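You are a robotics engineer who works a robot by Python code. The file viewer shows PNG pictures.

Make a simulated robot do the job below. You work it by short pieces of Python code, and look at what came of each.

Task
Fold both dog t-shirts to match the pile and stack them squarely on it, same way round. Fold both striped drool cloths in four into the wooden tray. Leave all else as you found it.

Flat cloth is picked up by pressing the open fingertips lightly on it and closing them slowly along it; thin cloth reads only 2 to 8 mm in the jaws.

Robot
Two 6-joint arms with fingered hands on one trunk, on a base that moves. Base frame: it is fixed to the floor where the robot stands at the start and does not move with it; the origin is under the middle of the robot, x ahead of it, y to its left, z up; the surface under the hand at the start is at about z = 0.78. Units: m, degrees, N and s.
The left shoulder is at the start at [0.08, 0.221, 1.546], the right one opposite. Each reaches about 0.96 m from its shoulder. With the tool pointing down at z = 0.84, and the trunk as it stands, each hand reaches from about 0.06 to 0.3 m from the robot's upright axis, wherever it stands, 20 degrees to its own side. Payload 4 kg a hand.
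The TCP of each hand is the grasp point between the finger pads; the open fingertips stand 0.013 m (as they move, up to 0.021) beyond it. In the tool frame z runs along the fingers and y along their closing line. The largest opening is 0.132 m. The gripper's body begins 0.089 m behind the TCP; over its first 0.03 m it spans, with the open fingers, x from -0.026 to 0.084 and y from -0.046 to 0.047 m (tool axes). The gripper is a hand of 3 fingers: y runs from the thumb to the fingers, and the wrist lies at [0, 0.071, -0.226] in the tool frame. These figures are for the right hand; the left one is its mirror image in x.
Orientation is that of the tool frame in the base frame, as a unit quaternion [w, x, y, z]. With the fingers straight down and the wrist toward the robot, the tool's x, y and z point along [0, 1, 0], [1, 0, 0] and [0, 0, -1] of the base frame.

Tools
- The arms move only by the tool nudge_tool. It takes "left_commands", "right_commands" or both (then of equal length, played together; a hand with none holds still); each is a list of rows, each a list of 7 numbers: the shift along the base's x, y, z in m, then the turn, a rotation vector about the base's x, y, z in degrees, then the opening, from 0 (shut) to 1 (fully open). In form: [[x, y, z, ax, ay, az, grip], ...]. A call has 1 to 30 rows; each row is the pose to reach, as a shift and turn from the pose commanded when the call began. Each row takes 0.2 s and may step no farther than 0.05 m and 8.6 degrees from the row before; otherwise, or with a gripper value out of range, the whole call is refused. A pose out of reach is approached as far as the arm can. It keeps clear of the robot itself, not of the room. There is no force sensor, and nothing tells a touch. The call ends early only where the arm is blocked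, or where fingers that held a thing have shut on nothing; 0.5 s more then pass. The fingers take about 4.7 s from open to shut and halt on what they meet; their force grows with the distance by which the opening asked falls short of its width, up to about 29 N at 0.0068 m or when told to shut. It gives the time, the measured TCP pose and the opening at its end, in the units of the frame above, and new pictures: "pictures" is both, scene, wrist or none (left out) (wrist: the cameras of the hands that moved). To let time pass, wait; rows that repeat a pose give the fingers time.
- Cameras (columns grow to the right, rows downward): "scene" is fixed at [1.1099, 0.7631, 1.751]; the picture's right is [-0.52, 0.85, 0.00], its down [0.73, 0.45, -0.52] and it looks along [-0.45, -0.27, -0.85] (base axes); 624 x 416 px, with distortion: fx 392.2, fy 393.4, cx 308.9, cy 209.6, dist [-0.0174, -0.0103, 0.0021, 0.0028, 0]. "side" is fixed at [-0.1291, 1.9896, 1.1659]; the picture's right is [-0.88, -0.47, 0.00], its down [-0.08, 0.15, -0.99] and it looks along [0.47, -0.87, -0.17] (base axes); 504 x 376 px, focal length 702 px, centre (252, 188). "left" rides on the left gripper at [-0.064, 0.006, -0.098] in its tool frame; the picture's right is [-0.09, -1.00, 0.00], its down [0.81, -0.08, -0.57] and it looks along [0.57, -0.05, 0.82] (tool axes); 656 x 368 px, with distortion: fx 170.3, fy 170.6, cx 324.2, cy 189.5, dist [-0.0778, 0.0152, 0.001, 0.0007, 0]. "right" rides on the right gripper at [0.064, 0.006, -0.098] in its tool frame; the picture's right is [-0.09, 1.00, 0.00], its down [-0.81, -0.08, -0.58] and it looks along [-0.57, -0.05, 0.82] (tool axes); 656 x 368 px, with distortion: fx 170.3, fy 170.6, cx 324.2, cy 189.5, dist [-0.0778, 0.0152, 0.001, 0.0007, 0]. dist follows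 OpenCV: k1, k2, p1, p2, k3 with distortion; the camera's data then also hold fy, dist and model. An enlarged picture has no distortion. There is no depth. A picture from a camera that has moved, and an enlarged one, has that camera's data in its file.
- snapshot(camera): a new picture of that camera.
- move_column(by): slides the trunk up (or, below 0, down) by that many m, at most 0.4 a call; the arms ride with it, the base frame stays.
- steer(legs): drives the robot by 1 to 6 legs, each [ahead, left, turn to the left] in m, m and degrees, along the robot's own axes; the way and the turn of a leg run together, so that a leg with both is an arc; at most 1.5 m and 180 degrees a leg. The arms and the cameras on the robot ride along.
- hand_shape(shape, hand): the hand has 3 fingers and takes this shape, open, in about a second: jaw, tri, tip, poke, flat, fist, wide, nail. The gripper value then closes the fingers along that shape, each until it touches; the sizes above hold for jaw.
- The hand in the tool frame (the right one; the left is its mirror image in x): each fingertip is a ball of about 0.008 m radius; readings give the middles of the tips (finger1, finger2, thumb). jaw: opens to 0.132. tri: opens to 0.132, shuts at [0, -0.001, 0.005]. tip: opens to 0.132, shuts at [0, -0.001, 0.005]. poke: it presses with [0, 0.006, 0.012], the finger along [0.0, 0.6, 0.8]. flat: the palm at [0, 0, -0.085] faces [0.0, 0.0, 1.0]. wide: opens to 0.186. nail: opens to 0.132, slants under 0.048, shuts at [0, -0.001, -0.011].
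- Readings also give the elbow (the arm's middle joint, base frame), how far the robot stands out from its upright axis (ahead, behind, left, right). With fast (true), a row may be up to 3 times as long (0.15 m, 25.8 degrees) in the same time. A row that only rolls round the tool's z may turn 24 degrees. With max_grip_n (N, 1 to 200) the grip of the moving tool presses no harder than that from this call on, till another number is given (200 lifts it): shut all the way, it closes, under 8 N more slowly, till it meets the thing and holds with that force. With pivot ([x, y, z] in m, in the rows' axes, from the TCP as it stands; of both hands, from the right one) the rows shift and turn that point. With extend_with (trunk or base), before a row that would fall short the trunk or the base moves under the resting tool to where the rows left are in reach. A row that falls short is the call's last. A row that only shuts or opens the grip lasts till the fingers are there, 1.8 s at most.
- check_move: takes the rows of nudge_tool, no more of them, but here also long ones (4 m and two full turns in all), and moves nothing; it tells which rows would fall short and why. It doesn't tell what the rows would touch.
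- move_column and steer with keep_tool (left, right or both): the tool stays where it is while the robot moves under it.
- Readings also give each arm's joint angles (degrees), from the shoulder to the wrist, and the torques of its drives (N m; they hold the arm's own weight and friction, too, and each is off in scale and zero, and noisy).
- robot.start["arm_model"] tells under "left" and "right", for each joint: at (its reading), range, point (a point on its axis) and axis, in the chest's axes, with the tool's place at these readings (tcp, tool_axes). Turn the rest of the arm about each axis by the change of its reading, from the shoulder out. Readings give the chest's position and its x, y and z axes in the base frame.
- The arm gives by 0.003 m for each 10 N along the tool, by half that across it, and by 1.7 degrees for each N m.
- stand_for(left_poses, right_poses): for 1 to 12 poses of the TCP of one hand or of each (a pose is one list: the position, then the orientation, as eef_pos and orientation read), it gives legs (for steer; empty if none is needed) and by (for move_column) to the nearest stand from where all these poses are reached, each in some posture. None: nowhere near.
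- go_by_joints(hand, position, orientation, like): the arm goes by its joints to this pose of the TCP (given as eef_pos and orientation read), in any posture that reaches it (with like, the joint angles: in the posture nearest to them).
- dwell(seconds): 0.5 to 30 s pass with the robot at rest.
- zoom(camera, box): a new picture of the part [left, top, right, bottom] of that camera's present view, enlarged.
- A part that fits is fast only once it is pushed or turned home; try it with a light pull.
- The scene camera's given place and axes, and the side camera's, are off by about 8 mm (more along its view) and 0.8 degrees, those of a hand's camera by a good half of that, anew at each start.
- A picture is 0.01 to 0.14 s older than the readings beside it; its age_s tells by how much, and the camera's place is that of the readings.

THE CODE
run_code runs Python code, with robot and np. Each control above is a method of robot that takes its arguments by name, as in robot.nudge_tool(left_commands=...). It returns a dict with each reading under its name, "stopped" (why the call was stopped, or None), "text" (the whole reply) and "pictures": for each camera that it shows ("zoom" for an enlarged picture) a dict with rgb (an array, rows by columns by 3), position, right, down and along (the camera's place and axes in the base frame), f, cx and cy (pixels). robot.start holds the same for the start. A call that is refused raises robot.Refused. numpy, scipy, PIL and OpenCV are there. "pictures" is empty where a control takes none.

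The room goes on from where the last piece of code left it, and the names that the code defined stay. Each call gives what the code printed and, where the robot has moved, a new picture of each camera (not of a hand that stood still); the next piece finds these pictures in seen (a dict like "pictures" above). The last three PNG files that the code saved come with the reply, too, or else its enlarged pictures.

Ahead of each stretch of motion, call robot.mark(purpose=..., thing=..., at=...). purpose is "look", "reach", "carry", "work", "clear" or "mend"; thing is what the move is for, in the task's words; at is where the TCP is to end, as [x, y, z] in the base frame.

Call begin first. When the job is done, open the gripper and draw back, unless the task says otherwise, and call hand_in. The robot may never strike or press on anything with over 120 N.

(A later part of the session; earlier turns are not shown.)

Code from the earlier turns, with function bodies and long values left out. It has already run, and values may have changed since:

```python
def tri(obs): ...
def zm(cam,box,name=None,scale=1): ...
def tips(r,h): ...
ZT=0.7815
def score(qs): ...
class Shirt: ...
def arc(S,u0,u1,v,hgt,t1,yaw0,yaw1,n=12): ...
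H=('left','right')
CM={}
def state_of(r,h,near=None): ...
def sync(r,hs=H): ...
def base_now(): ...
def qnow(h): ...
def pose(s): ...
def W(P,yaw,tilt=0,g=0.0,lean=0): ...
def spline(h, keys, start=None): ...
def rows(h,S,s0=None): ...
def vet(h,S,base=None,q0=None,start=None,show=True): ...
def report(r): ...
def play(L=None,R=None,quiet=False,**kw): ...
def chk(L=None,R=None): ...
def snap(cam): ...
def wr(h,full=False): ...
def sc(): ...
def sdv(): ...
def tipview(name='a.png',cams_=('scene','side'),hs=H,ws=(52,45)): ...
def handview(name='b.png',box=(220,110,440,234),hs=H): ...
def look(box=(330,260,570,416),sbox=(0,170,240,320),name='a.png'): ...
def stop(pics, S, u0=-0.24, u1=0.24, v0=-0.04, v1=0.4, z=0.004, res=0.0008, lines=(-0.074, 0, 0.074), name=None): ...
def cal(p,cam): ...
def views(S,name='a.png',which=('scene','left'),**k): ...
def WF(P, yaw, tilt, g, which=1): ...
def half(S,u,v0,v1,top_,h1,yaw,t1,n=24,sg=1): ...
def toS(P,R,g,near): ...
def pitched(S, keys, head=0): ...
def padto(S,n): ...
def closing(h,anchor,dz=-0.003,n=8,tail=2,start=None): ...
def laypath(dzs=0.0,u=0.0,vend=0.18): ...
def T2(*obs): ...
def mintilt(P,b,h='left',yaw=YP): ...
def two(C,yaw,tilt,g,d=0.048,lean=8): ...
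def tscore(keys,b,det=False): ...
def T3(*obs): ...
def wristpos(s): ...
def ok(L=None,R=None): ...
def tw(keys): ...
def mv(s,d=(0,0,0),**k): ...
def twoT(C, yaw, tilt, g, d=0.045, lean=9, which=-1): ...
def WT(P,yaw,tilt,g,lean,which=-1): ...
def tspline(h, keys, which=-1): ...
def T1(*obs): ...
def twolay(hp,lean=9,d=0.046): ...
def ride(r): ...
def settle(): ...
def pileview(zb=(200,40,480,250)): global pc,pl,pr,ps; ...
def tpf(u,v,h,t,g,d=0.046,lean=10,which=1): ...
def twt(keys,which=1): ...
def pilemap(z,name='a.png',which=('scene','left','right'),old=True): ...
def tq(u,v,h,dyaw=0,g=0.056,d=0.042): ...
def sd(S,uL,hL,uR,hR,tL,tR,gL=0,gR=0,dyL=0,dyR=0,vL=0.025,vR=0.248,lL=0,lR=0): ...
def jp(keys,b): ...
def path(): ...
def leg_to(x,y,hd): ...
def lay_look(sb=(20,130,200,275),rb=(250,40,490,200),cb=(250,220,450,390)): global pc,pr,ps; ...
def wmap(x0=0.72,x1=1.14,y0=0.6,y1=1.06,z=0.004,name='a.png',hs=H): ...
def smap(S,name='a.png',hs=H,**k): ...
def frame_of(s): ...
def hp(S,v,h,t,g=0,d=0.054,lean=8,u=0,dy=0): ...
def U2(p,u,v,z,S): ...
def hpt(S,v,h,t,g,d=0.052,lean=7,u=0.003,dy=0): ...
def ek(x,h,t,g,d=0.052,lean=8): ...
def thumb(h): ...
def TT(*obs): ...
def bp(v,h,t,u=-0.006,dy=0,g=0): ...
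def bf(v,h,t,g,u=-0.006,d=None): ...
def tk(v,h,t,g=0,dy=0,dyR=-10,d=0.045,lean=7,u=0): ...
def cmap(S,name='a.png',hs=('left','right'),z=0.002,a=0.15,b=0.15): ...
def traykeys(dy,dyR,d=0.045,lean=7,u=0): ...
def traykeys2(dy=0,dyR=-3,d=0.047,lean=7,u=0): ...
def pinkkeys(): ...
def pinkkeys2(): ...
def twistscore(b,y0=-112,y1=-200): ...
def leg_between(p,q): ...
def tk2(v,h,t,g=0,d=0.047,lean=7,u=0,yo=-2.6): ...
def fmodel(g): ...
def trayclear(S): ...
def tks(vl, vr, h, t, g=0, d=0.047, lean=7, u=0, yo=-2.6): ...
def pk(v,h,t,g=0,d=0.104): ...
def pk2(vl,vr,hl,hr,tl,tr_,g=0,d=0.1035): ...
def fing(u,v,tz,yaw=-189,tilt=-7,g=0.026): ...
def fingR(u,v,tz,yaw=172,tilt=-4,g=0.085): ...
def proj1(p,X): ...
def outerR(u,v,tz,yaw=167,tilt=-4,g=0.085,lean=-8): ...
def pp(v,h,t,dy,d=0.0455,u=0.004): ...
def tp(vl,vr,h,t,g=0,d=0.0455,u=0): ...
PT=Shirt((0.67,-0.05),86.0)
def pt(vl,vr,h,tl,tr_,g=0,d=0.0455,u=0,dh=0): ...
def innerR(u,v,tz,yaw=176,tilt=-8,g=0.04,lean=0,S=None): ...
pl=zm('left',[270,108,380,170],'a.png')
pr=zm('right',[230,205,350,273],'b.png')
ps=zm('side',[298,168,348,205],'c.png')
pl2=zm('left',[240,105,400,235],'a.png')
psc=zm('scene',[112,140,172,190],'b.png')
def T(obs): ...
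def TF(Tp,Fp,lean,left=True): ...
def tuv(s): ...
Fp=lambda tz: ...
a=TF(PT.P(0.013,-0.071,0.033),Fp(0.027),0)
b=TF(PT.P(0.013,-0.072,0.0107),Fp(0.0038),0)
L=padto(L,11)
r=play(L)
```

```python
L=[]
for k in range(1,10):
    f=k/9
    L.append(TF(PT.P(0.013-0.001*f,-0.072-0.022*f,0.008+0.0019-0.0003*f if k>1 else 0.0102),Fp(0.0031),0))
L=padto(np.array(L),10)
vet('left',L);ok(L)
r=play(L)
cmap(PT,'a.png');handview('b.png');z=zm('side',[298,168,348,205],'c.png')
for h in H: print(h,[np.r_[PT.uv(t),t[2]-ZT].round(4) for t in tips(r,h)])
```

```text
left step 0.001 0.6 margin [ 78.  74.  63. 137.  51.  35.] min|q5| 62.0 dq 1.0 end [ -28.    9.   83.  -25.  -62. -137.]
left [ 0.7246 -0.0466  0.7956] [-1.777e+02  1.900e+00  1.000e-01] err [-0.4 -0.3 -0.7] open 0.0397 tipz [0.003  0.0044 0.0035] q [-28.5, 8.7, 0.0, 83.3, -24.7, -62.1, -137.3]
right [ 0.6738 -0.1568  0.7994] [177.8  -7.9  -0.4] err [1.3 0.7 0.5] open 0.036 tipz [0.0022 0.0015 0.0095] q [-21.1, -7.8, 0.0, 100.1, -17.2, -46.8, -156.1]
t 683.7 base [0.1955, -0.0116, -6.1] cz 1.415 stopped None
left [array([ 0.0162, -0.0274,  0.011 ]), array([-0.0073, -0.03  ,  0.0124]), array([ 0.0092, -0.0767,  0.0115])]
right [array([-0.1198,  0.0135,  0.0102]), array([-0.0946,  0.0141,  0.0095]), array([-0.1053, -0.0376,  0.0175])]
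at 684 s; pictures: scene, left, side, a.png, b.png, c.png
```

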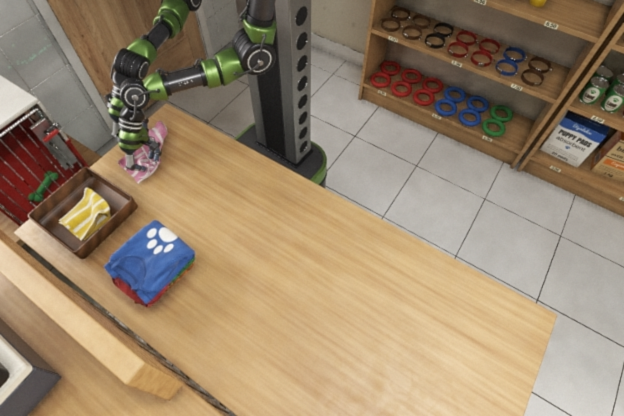

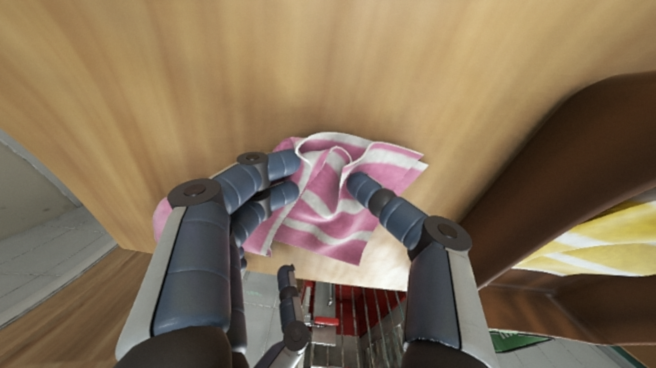

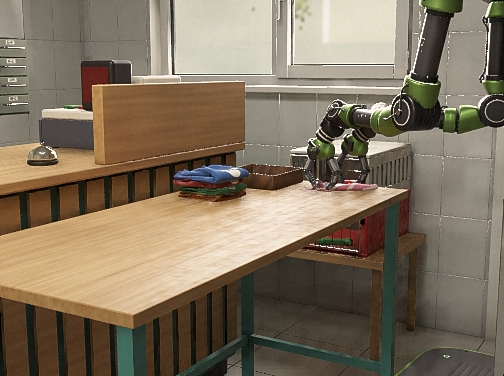

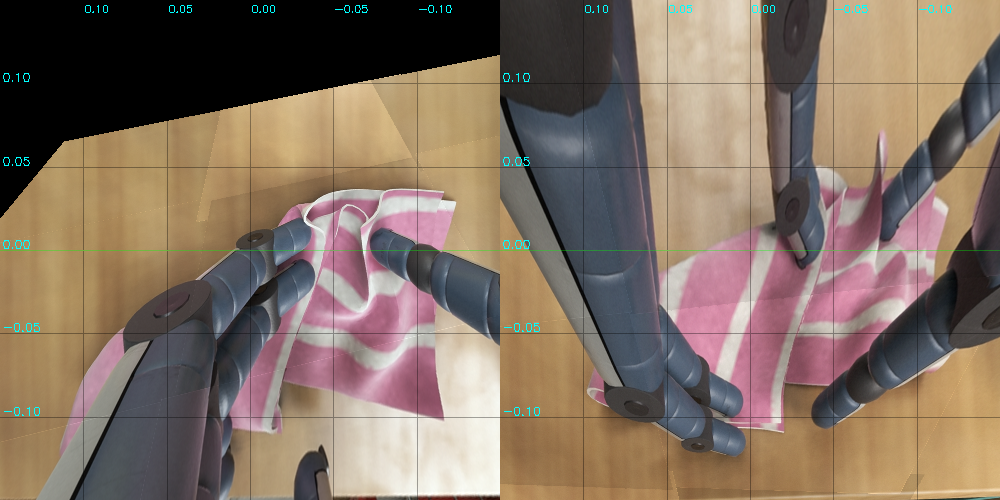

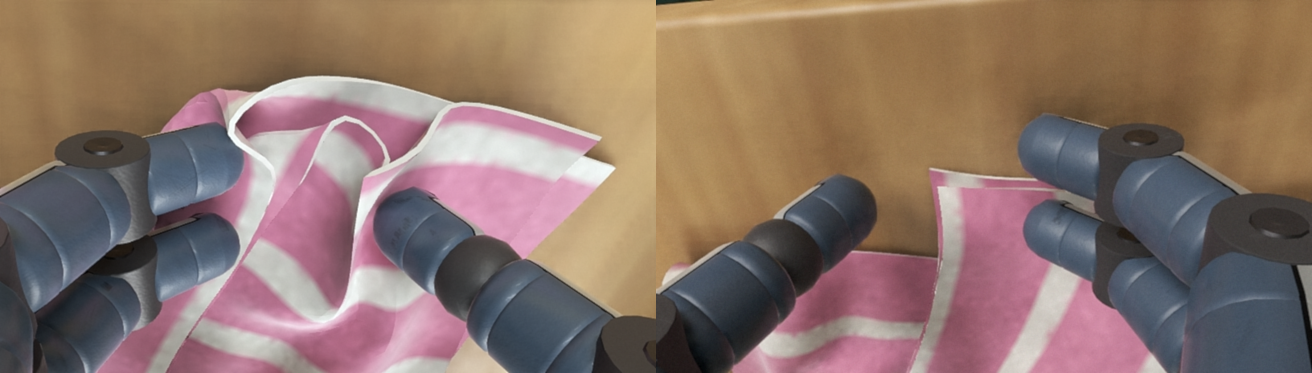

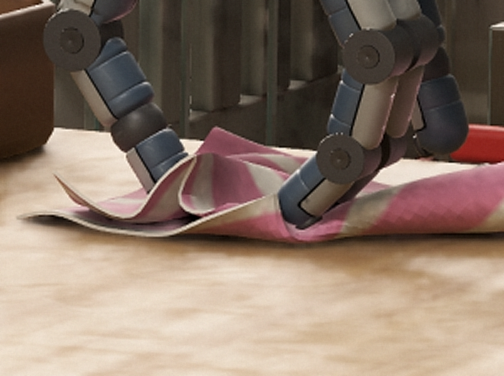

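```python
import linecache,re
ks=sorted([k for k in linecache.cache if re.fullmatch(r'code\d+',k)],key=lambda k:int(k[4:]))
print(len(ks),ks[-1])
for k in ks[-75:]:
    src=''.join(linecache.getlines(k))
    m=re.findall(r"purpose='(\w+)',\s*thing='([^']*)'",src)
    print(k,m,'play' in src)
```

```text
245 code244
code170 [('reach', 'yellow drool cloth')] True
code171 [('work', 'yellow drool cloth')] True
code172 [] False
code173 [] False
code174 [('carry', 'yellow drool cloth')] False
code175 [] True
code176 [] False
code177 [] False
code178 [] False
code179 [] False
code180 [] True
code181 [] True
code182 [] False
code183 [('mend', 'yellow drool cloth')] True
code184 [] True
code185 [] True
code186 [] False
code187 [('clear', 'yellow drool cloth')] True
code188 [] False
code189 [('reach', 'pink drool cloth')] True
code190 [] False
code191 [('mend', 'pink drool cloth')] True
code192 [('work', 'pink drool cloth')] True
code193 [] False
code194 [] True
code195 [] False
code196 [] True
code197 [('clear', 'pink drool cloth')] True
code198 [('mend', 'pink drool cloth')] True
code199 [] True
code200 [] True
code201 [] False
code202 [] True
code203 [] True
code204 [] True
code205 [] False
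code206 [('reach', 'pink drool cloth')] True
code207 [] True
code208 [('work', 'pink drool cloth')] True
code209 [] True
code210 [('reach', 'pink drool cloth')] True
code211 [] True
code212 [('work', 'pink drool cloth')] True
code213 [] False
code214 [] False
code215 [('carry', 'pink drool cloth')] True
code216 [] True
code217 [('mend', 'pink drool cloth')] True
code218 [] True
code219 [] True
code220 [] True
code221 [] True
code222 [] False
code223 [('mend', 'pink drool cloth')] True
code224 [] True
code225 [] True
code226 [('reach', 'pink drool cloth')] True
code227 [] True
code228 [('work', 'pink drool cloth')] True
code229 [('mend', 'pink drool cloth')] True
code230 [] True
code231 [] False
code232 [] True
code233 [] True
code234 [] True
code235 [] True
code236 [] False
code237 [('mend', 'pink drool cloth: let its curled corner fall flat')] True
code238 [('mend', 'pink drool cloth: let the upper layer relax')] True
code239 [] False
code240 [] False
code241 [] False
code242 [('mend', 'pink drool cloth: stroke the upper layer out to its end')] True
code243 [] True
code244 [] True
at 684 s; pictures: none, as the robot has not moved
```

```python
def outerL(u,v,tz,yaw=-184,tilt=-12,g=0.012,lean=12):
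    s=WT(PT.P(u,v,tz+0.008),yaw,tilt,g,lean,1);s[:3]-=pose(s)[1]@np.array([0.012,0,0])*sg;return s
for sg in (1,-1):
    s=outerL(0.017,-0.097,0.001);print(sg,tuv(s))
sg=1 if tuv(outerL(0.017,-0.097,0.001))[0][0]>tuv(outerL(0.017,-0.097,0.001))[1][0] else -1
print(sg,tuv(outerL(0.017,-0.097,0.001)))
s=CM['left']
L=spline('left',[(3,mv(s,(0,0,0.026),g=0.048)),(10,outerL(0.017,-0.095,0.028)),(15,outerL(0.017,-0.097,0.0012))])
vet('left',L);print(trayclear(L).min(0))
for s in L[::2]: print(tuv(s))
for yaw in (131,120,140):
    a=W(PT.P(-0.09,0.0,0.013),yaw,0,0.03,0);print(yaw);vet('right',spline('right',[(12,a)]))
```

```text
1 [array([ 0.017, -0.097,  0.001]), array([ 0.0405, -0.097 , -0.004 ]), array([ 0.0302, -0.1252,  0.0054])]
-1 [array([-0.0065, -0.097 ,  0.006 ]), array([ 0.017, -0.097,  0.001]), array([ 0.0067, -0.1252,  0.0103])]
-1 [array([-0.0065, -0.097 ,  0.006 ]), array([ 0.017, -0.097,  0.001]), array([ 0.0067, -0.1252,  0.0103])]
left step 0.012 4.0 margin [ 79.  71.  58. 139.  49.  30.] min|q5| 38.0 dq 5.0 end [ -22.    6.   83.  -20.  -38. -140.]
[0.01966667 0.0002    ]
[array([-0.0088, -0.0177,  0.0094]), array([ 0.0151, -0.015 ,  0.0094]), array([ 0.0118, -0.0927,  0.008 ])]
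[array([-0.0081, -0.0236,  0.0289]), array([ 0.0157, -0.0208,  0.0289]), array([ 0.0112, -0.0868,  0.0278])]
[array([-0.0072, -0.0399,  0.0306]), array([ 0.0167, -0.0377,  0.0296]), array([ 0.0097, -0.0913,  0.032 ])]
[array([-0.0065, -0.0679,  0.0316]), array([ 0.0173, -0.0668,  0.0286]), array([ 0.0078, -0.1065,  0.0356])]
[array([-0.0065, -0.0908,  0.0328]), array([ 0.0171, -0.0907,  0.0281]), array([ 0.0068, -0.1203,  0.0372])]
[array([-0.0065, -0.0957,  0.0302]), array([ 0.017 , -0.0957,  0.0252]), array([ 0.0067, -0.1238,  0.0346])]
[array([-0.0065, -0.0966,  0.0156]), array([ 0.017 , -0.0966,  0.0106]), array([ 0.0067, -0.1248,  0.02  ])]
[array([-0.0065, -0.097 ,  0.0062]), array([ 0.017 , -0.097 ,  0.0012]), array([ 0.0067, -0.1252,  0.0105])]
131
right step 0.003 5.9 margin [ 78.  58.  47. 126.  35.  16.] min|q5| 46.0 dq 6.0 end [ -29.    2.   90.  -38.  -80. -106.]
120
right step 0.003 7.3 margin [ 78.  58.  47. 124.  28.  16.] min|q5| 46.0 dq 8.0 end [-29.   4.  88. -40. -87. -96.]
140
right step 0.003 4.8 margin [ 79.  58.  47. 128.  40.  16.] min|q5| 46.0 dq 5.0 end [ -28.    1.   92.  -36.  -75. -114.]
at 684 s; pictures: none, as the robot has not moved
```

```python
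s=CM['left']
L=spline('left',[(1,mv(s,(0,0,0.005),g=0.042)),(4,mv(s,(0.002,0,0.027),g=0.040)),(11,outerL(0.017,-0.095,0.028)),(16,outerL(0.017,-0.097,0.0012))])
R=spline('right',[(16,CM['right'].copy()),(23,innerR(-0.111,0.003,0.0008,yaw=178,g=0.036))])
L=padto(L,len(R))
vet('left',L);vet('right',R);print(trayclear(L).min(0));ok(L,R)
robot.mark(purpose='mend',thing='pink drool cloth: pin its far corner and free the flap',at=L[-1][:3].tolist())
r=play(L,R)
cmap(PT,'a.png');handview('b.png',box=(200,100,460,246));z=zm('side',[295,150,395,215],'c.png')
for h in H: print(h,[np.r_[PT.uv(t),t[2]-ZT].round(4) for t in tips(r,h)])
```

```text
left step 0.011 4.0 margin [ 79.  71.  58. 139.  49.  30.] min|q5| 38.0 dq 5.0 end [ -22.    6.   83.  -20.  -38. -140.]
right step 0.004 0.0 margin [ 86.  58.  47. 146.  69.  12.] min|q5| 45.0 dq 1.0 end [ -18.   -7.   98.  -15.  -45. -160.]
[0.01966667 0.0002    ]
left [ 0.78   -0.0511  0.8007] [-184.1  -11.9   12.1] err [-0.4 -0.3 -0.2] open 0.0126 tipz [0.0009 0.0064 0.0099] q [-22.5, 5.9, 0.0, 83.3, -19.6, -38.8, -140.0]
right [ 0.6849 -0.1727  0.7995] [177.8  -7.9  -0.4] err [0.5 0.7 0.6] open 0.0355 tipz [0.0023 0.0016 0.0096] q [-17.9, -6.7, 0.0, 98.9, -14.1, -46.1, -160.4]
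t 688.9 base [0.1955, -0.0116, -6.0] cz 1.4151 stopped None
left [array([ 0.0171, -0.0966,  0.0089]), array([-0.0065, -0.0977,  0.0144]), array([ 0.0062, -0.1256,  0.0179])]
right [array([-0.1349,  0.0014,  0.0103]), array([-0.1097,  0.0019,  0.0096]), array([-0.1204, -0.0498,  0.0176])]
at 689 s; pictures: scene, right, left, side, a.png, b.png, c.png
```

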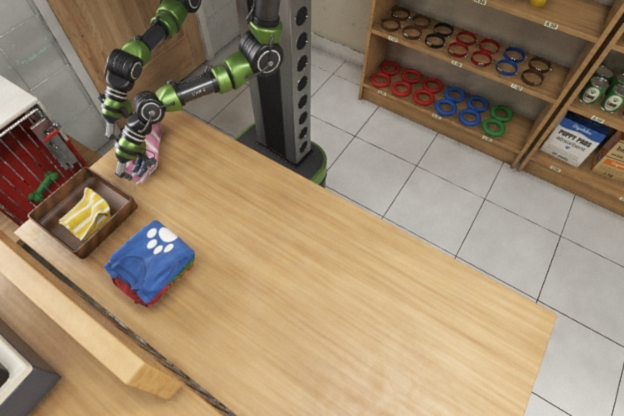

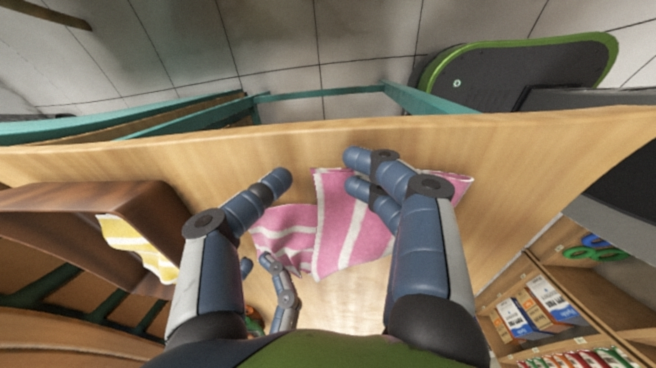

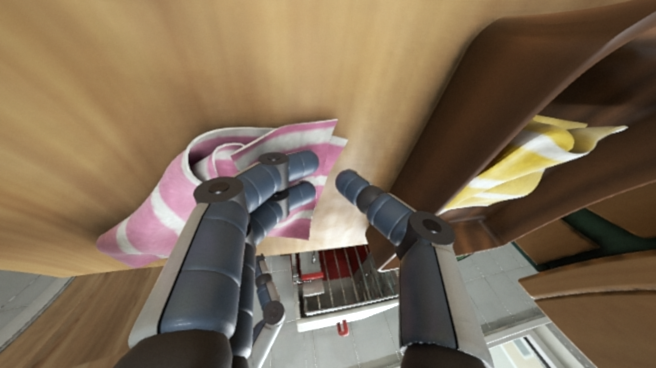

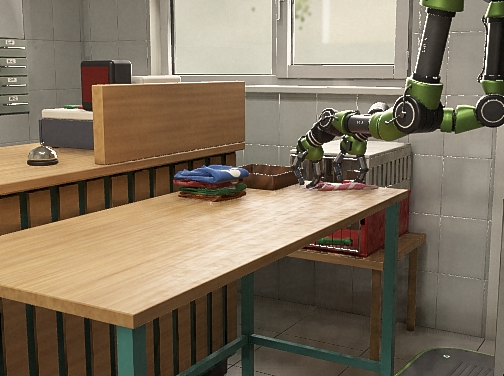

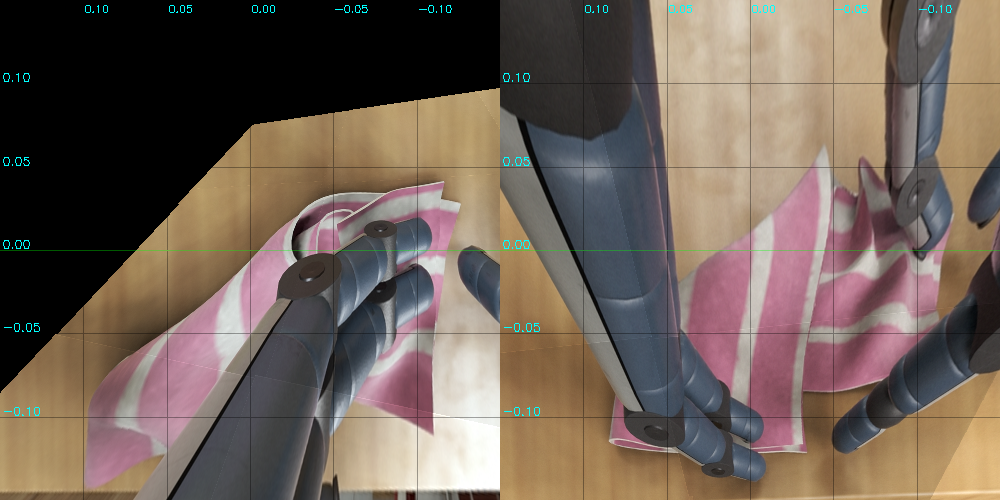

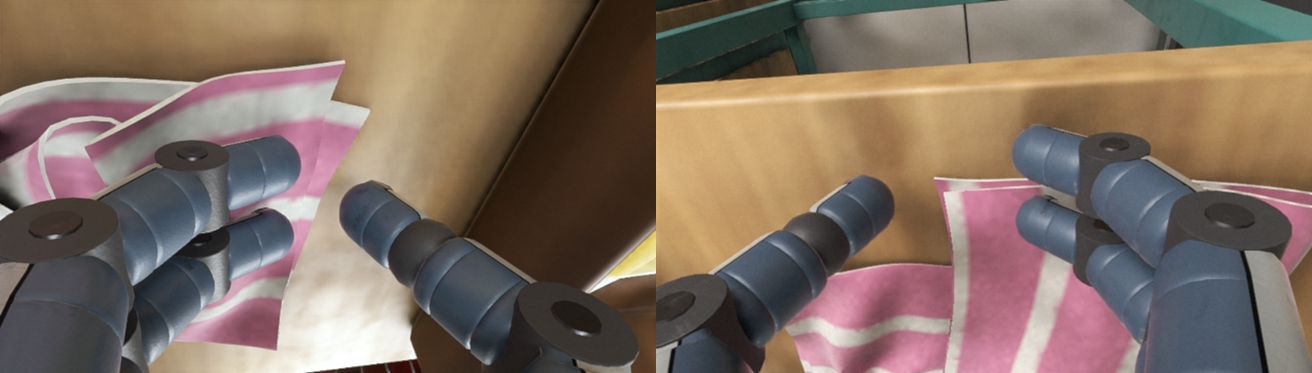

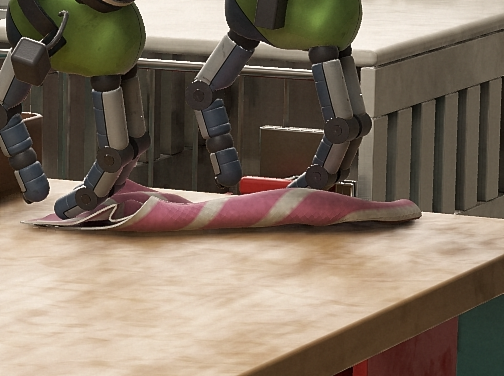

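```python
Tp=PT.P(-0.1065,-0.0215,0.0083)
aR=WT(Tp,154,2.5,0.031,0,-1);print(aR,aR[2]-ZT,tuv(aR))
s=CM['right']
R=spline('right',[(3,mv(s,(0,0,0.02))),(9,mv(aR,(0,0,0.028))),(15,aR),(16,aR)])
R=np.vstack([R,closing('right',-0.6,dz=-0.0035,n=9,start=aR)])
vet('right',R);ok(None,R)
robot.mark(purpose='reach',thing='pink drool cloth: corner of the diagonal flap',at=R[-1][:3].tolist())
r=play(None,R)
cmap(PT,'a.png');handview('b.png',box=(200,100,460,246));z=zm('side',[295,150,395,215],'c.png')
for h in H: print(h,[np.r_[PT.uv(t),t[2]-ZT].round(4) for t in tips(r,h)])
```

```text
[ 6.62624856e-01 -1.47305928e-01  7.94843058e-01  1.54000000e+02
  2.50000000e+00  0.00000000e+00  3.10000000e-02] 0.013343058183095446 [array([-0.0996,  0.0275,  0.0014]), array([-0.0774,  0.0185,  0.0014]), array([-0.1065, -0.0215,  0.0003])]
right step 0.009 6.3 margin [ 81.  59.  45. 136.  44.  11.] min|q5| 45.0 dq 7.0 end [ -26.   -2.   95.  -28.  -67. -129.]
left [ 0.78   -0.0509  0.8013] [-184.1  -11.9   12.1] err [-0.4 -0.1  0.4] open 0.0122 tipz [0.0015 0.007  0.0105] q [-22.5, 5.8, 0.0, 83.4, -19.6, -38.9, -140.0]
right [ 0.6534 -0.1419  0.7933] [153.9   2.2   0. ] err [1.6 0.1 2. ] open 0.0069 tipz [0.0007 0.0029 0.0035] q [-26.1, -2.5, 0.0, 96.0, -28.6, -67.8, -129.0]
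t 694.6 base [0.1955, -0.0116, -6.0] cz 1.4151 stopped None
left [array([ 0.0173, -0.0966,  0.0095]), array([-0.0063, -0.0977,  0.015 ]), array([ 0.0064, -0.1256,  0.0185])]
right [array([-0.1016,  0.0194,  0.0087]), array([-0.0796,  0.0097,  0.0109]), array([-0.0942,  0.0048,  0.0115])]
at 695 s; pictures: scene, right, side, a.png, b.png, c.png
```

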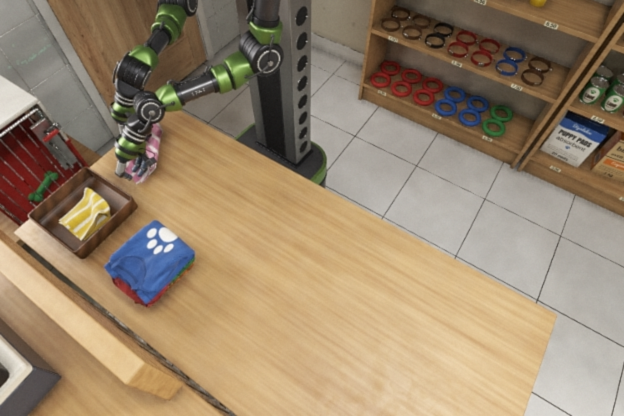

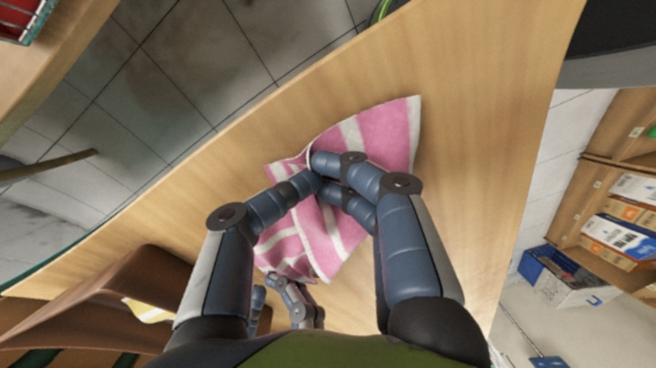

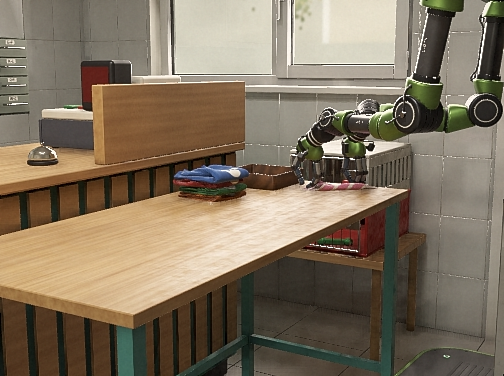

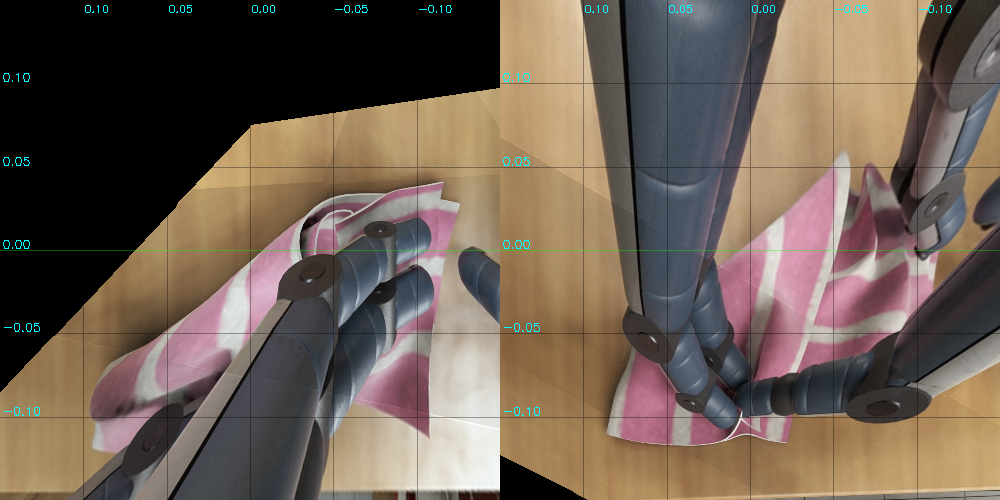

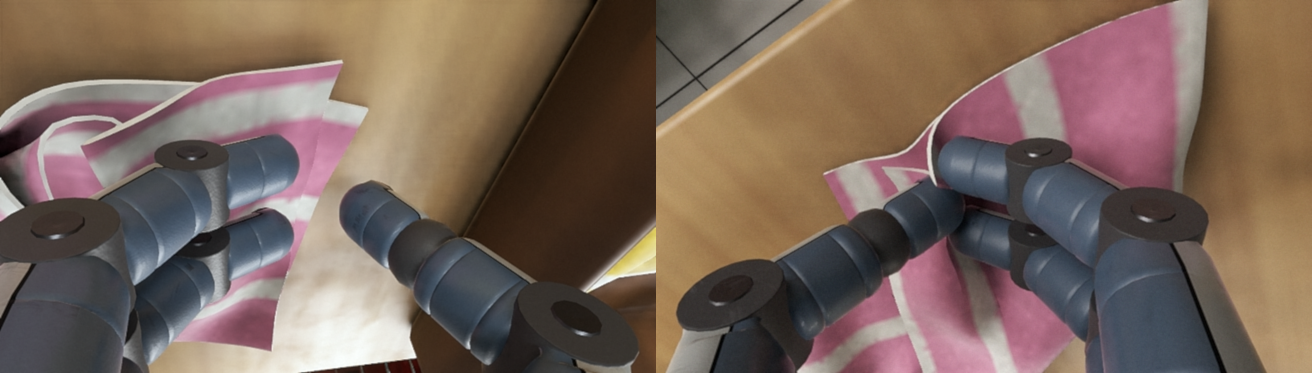

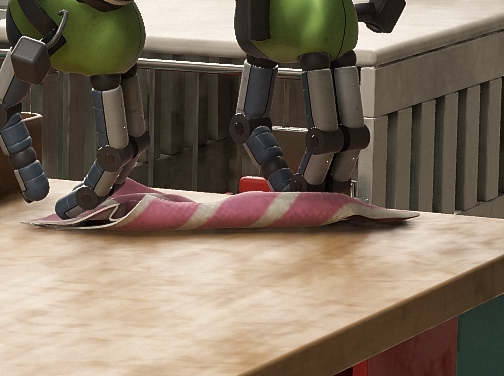

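```python
zm('right',[275,125,365,195],'a.png')
s=CM['right']
R=spline('right',[(3,mv(s,(0,0,0.008))),(9,W(PT.P(-0.084,0.018,0.048),154,-4,0,0))])
vet('right',R);ok(None,R)
robot.mark(purpose='mend',thing='pink drool cloth: open the diagonal flap',at=PT.P(0.02,0.1,0.04).tolist())
r=play(None,R)
handview('b.png',box=(200,100,460,246));z=zm('side',[295,150,395,215],'c.png')
```

```text
right step 0.007 1.6 margin [ 76.  61.  44. 129.  45.  42.] min|q5| 67.0 dq 2.0 end [ -31.   -5.  103.  -35.  -70. -125.]
left [ 0.7802 -0.051   0.801 ] [-184.   -11.9   12. ] err [-0.2 -0.2  0.1] open 0.0126 tipz [0.0012 0.0067 0.0102] q [-22.5, 5.8, 0.0, 83.4, -19.6, -38.9, -140.0]
right [ 0.6464 -0.1325  0.8281] [ 1.539e+02 -3.900e+00  1.000e-01] err [ 0.2  0.  -1.4] open 0.0066 tipz [0.035  0.0346 0.0389] q [-30.9, -5.3, 0.0, 103.5, -34.9, -70.7, -125.5]
t 696.8 base [0.1955, -0.0116, -6.0] cz 1.4151 stopped None
at 697 s; pictures: scene, right, side, a.png, b.png, c.png
```

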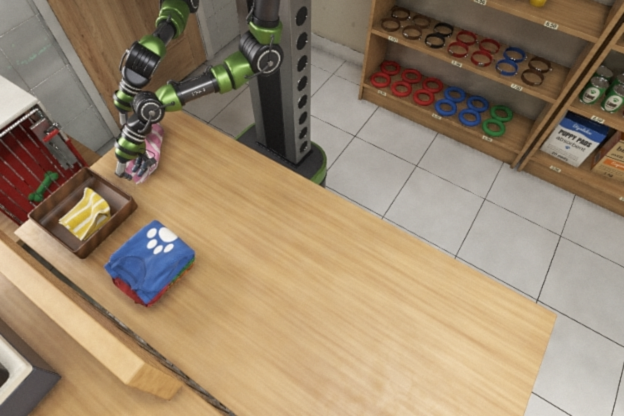

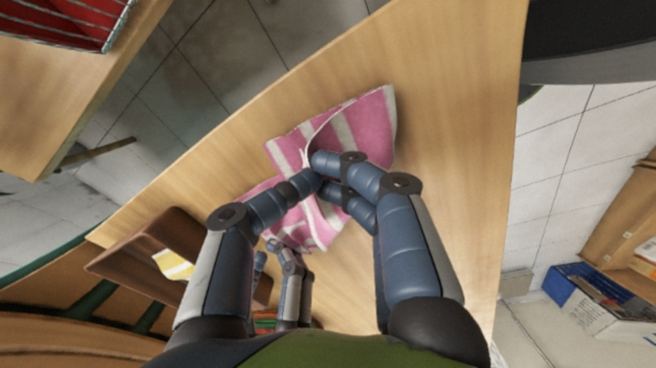

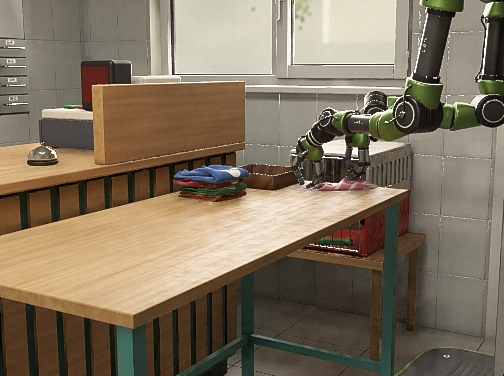

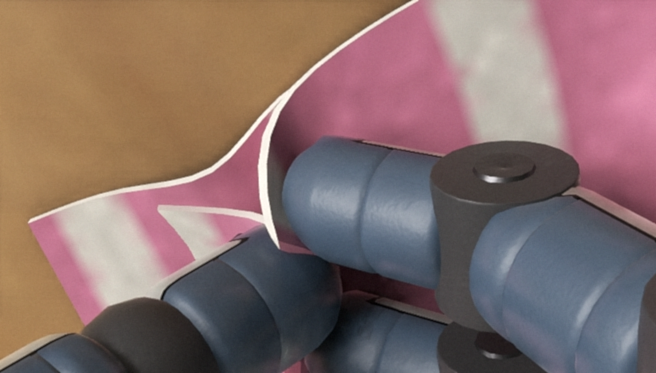

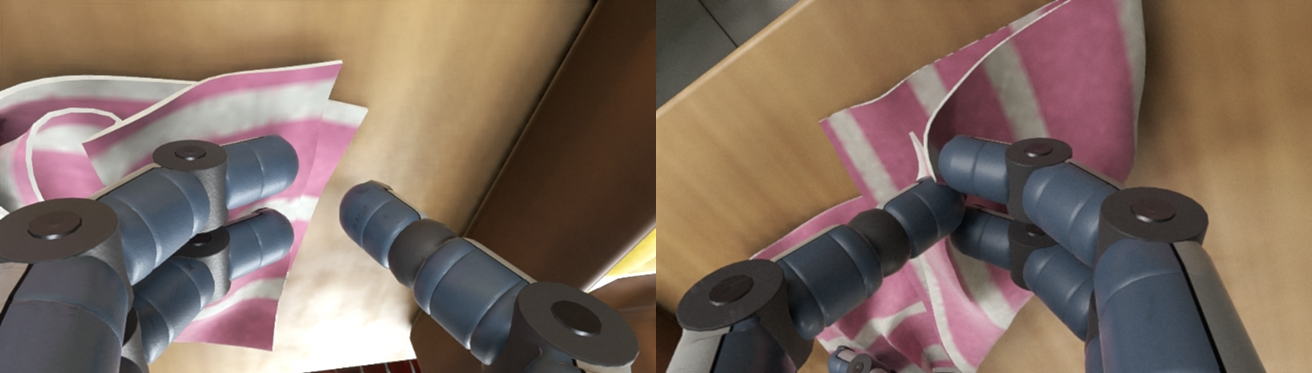

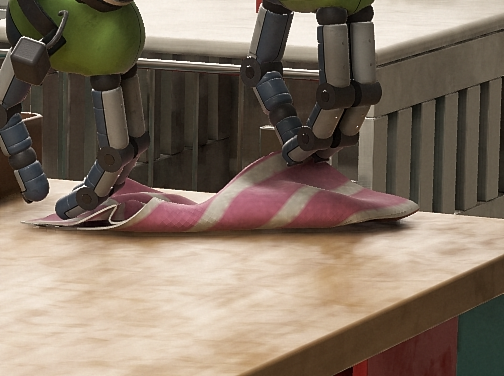

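```python
R=spline('right',[(6,W(PT.P(-0.056,0.042,0.078),155,-18,0,0)),(12,W(PT.P(-0.022,0.070,0.070),157,-33,0,0)),(18,W(PT.P(0.002,0.090,0.042),160,-44,0,0))])
vet('right',R);ok(None,R)
r=play(None,R)
cmap(PT,'a.png',hs=('scene','left','right'));handview('b.png',box=(170,90,490,270));z=zm('side',[295,150,405,225],'c.png')
```

```text
right step 0.011 3.1 margin [37. 54. 39. 78. 32. 47.] min|q5| 70.0 dq 4.0 end [-70. -10.  89. -86. -83. -79.]
left [ 0.7801 -0.051   0.8011] [-184.   -11.9   12. ] err [-0.3 -0.2  0.2] open 0.0123 tipz [0.0013 0.0068 0.0103] q [-22.5, 5.9, 0.0, 83.3, -19.6, -38.9, -140.1]
right [ 0.5808 -0.0416  0.8223] [159.9 -44.   -0. ] err [ 0.4  0.1 -1.2] open 0.0061 tipz [0.0268 0.0258 0.0364] q [-70.0, -10.1, 0.0, 88.9, -85.3, -83.0, -79.3]
t 701.0 base [0.1955, -0.0116, -6.0] cz 1.4151 stopped None
at 701 s; pictures: scene, right, side, a.png, b.png, c.png
```

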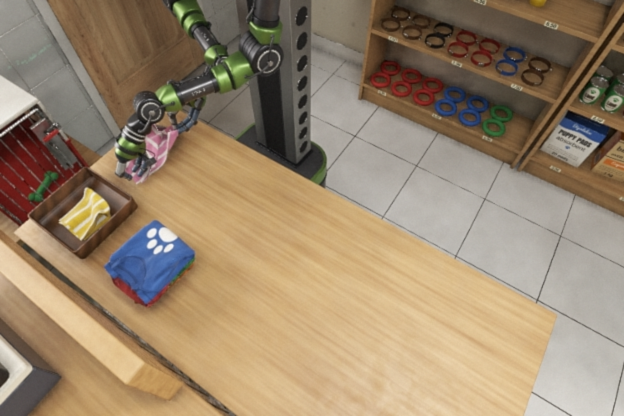

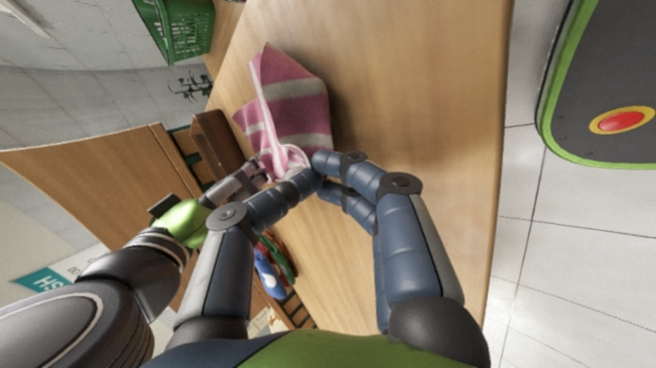

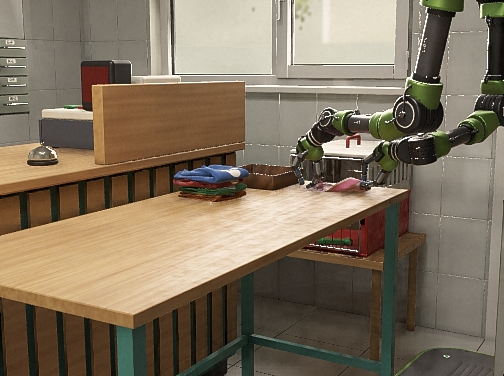

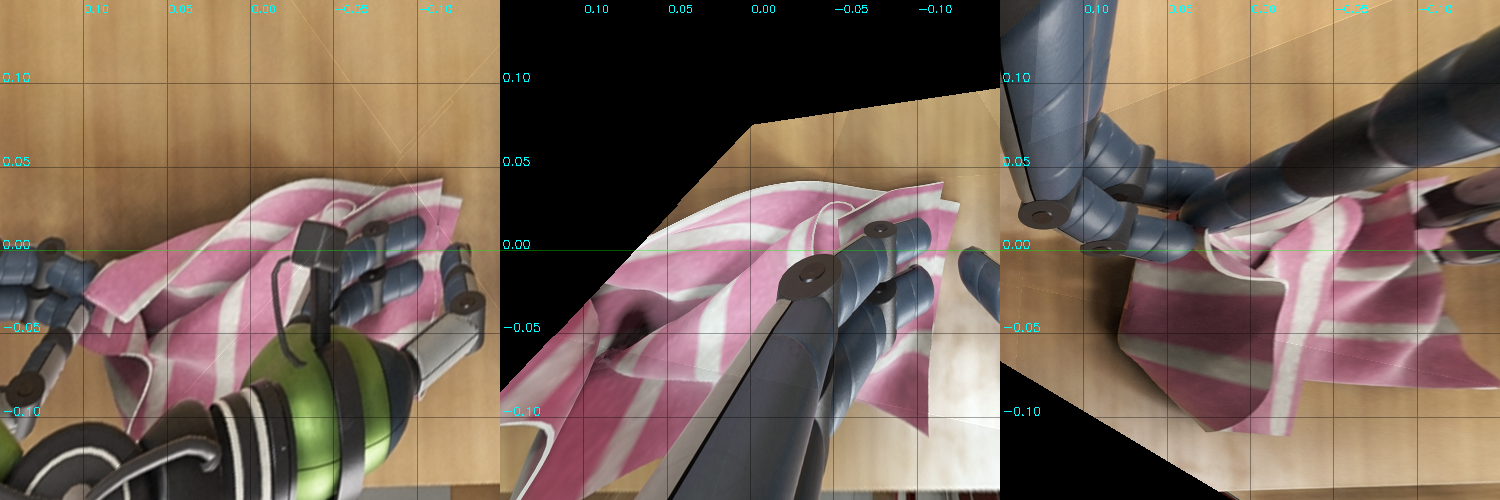

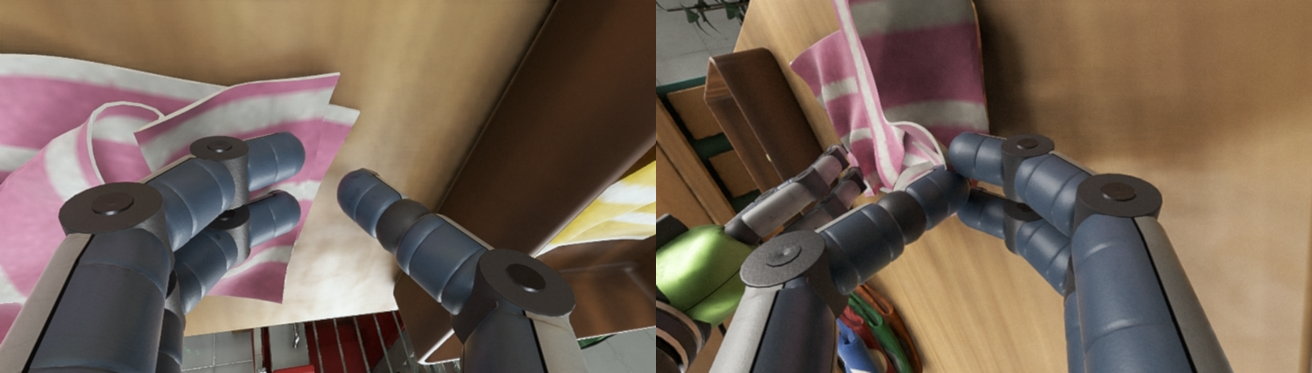

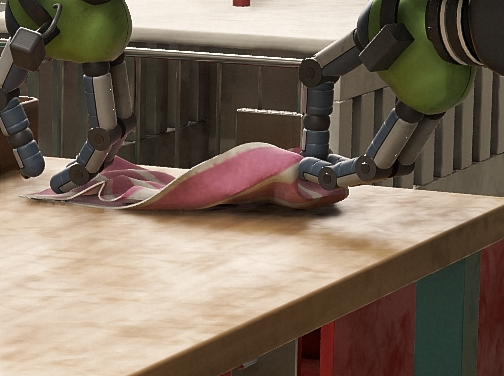

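```python
a=W(PT.P(0.024,0.105,0.036),158,-46,0,0)
R=spline('right',[(6,a),(11,mv(a,(-0.002,0.001,0.002),g=0.030)),(17,W(PT.P(0.045,0.150,0.046),158,-44,0.034,0))])
for s in R[::2]: print(tuv(s), round(min((pose(s)[0]+fmodel(s[6])[:,:3]@pose(s)[1].T)[:,2]-ZT-fmodel(s[6])[:,3]),4))
vet('right',R);ok(None,R)
r=play(None,R)
cmap(PT,'a.png',hs=('scene','left','right'));zm('scene',[105,100,215,200],'b.png');z=zm('side',[295,150,405,225],'c.png')
```

```text
[array([-0.0072,  0.0969,  0.024 ]), array([0.0158, 0.0902, 0.024 ]), array([0.0011, 0.0825, 0.0366])] 0.0131
[array([0.002 , 0.1029, 0.0215]), array([0.025 , 0.0958, 0.0215]), array([0.0102, 0.0885, 0.0342])] 0.0102
[array([0.0114, 0.1093, 0.0189]), array([0.0343, 0.102 , 0.0189]), array([0.0195, 0.095 , 0.0318])] 0.0073
[array([0.0139, 0.1124, 0.0175]), array([0.0367, 0.105 , 0.0175]), array([0.0212, 0.0962, 0.0325])] 0.006
[array([0.0158, 0.1182, 0.0126]), array([0.0386, 0.1107, 0.0126]), array([0.0198, 0.0916, 0.0389])] 0.002
[array([0.0174, 0.1229, 0.0096]), array([0.0402, 0.1155, 0.0096]), array([0.0189, 0.0888, 0.0441])] -0.0004
[array([0.0232, 0.1356, 0.0116]), array([0.046 , 0.1282, 0.0116]), array([0.0242, 0.0998, 0.0473])] 0.0019
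[array([0.033 , 0.1567, 0.0149]), array([0.0558, 0.1493, 0.0149]), array([0.0335, 0.1194, 0.0511])] 0.0056
[array([0.0382, 0.1679, 0.0167]), array([0.061 , 0.1604, 0.0167]), array([0.0385, 0.1299, 0.0528])] 0.0076
right step 0.011 0.7 margin [25. 56. 58. 78. 18. 93.] min|q5| 83.0 dq 2.0 end [-82.  -5.  85. -83. -97. -79.]
left [ 0.7798 -0.0508  0.8011] [-184.   -11.9   12. ] err [-0.6 -0.   0.2] open 0.0122 tipz [0.0013 0.0068 0.0103] q [-22.5, 5.9, 0.0, 83.3, -19.5, -39.0, -140.1]
right [0.524  0.0053 0.8261] [ 1.579e+02 -4.410e+01  1.000e-01] err [ 0.5 -0.1 -1.4] open 0.0314 tipz [0.0163 0.0152 0.0518] q [-82.5, -5.4, 0.0, 85.0, -82.7, -97.3, -78.7]
t 705.9 base [0.1955, -0.0116, -6.0] cz 1.4151 stopped None
at 706 s; pictures: scene, right, side, a.png, b.png, c.png
```

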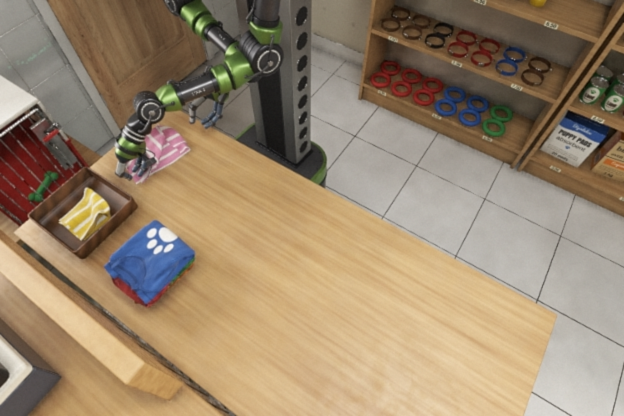

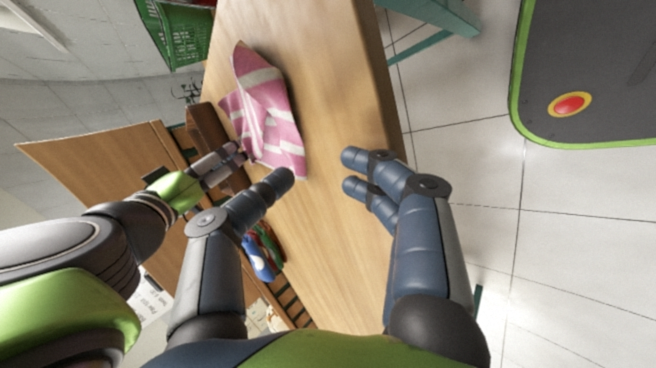

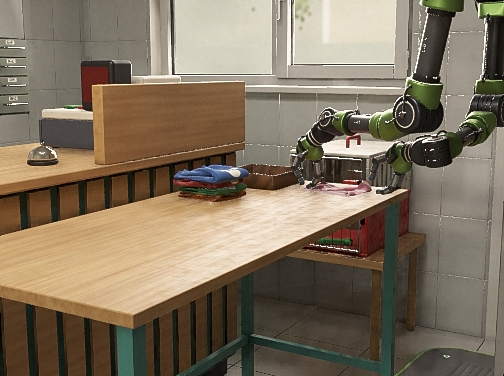

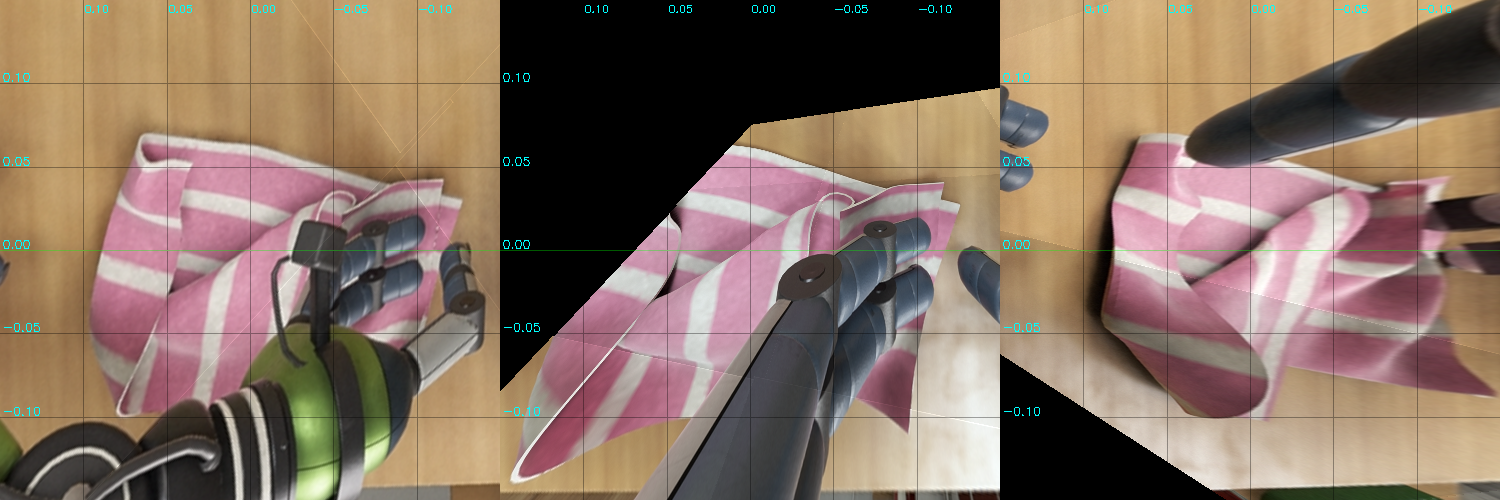

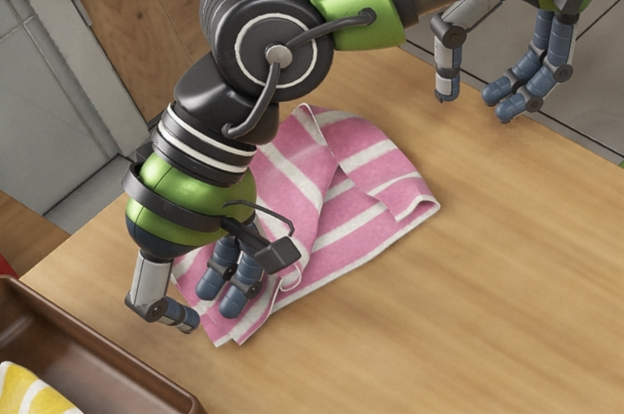

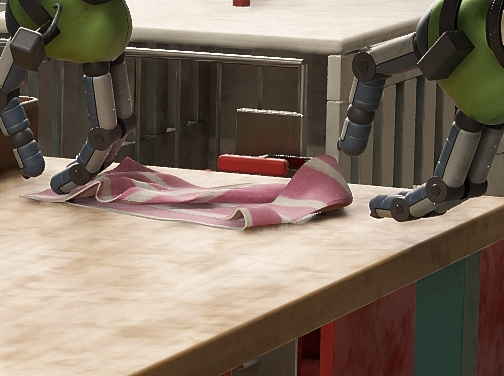

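```python
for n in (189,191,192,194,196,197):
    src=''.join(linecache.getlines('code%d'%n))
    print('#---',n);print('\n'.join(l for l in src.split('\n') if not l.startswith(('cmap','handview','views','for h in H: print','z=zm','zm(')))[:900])
pa=zm('scene',[140,115,200,170],'a.png');pb=zm('right',[195,35,335,190],'b.png');pc=zm('side',[322,170,378,205],'c.png')
print(pa['rgb'].shape,pb['rgb'].shape,pc['rgb'].shape)
```

```text
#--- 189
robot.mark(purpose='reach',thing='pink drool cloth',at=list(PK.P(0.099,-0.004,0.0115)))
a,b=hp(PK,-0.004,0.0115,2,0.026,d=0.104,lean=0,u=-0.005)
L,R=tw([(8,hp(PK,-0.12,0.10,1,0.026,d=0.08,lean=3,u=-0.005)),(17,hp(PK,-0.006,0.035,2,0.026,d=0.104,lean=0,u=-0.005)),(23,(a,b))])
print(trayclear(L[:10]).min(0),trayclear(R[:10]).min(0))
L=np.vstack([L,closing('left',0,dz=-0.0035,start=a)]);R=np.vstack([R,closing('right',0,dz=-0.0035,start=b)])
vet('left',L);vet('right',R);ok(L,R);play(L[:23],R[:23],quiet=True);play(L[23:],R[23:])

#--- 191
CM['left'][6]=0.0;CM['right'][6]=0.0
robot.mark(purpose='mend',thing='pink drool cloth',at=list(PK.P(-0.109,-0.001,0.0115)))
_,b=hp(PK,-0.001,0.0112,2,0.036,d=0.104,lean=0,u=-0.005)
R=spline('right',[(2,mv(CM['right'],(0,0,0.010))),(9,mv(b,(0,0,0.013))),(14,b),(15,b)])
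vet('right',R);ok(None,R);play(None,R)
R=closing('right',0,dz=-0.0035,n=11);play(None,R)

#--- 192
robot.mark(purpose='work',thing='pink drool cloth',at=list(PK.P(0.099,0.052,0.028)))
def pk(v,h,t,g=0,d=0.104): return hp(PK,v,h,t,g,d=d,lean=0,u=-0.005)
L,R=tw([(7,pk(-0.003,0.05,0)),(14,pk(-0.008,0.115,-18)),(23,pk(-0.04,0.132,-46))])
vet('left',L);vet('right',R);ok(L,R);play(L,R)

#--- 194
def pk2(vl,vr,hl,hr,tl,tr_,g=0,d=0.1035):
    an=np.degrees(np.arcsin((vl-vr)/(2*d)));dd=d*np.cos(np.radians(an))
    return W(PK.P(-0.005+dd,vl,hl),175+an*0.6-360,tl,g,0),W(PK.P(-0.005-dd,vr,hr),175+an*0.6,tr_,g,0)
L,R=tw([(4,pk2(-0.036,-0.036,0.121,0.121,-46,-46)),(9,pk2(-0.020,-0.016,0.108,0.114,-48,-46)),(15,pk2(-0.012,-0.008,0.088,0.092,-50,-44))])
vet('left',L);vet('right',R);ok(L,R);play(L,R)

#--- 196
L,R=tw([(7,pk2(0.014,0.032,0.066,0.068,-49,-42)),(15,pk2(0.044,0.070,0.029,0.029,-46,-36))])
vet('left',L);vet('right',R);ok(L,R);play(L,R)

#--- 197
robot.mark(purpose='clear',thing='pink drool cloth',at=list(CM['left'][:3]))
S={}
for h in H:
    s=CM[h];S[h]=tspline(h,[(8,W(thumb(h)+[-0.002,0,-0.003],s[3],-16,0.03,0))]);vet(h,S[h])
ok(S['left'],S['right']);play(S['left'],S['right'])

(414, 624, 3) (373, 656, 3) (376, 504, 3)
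at 706 s; pictures: a.png, b.png, c.png
```

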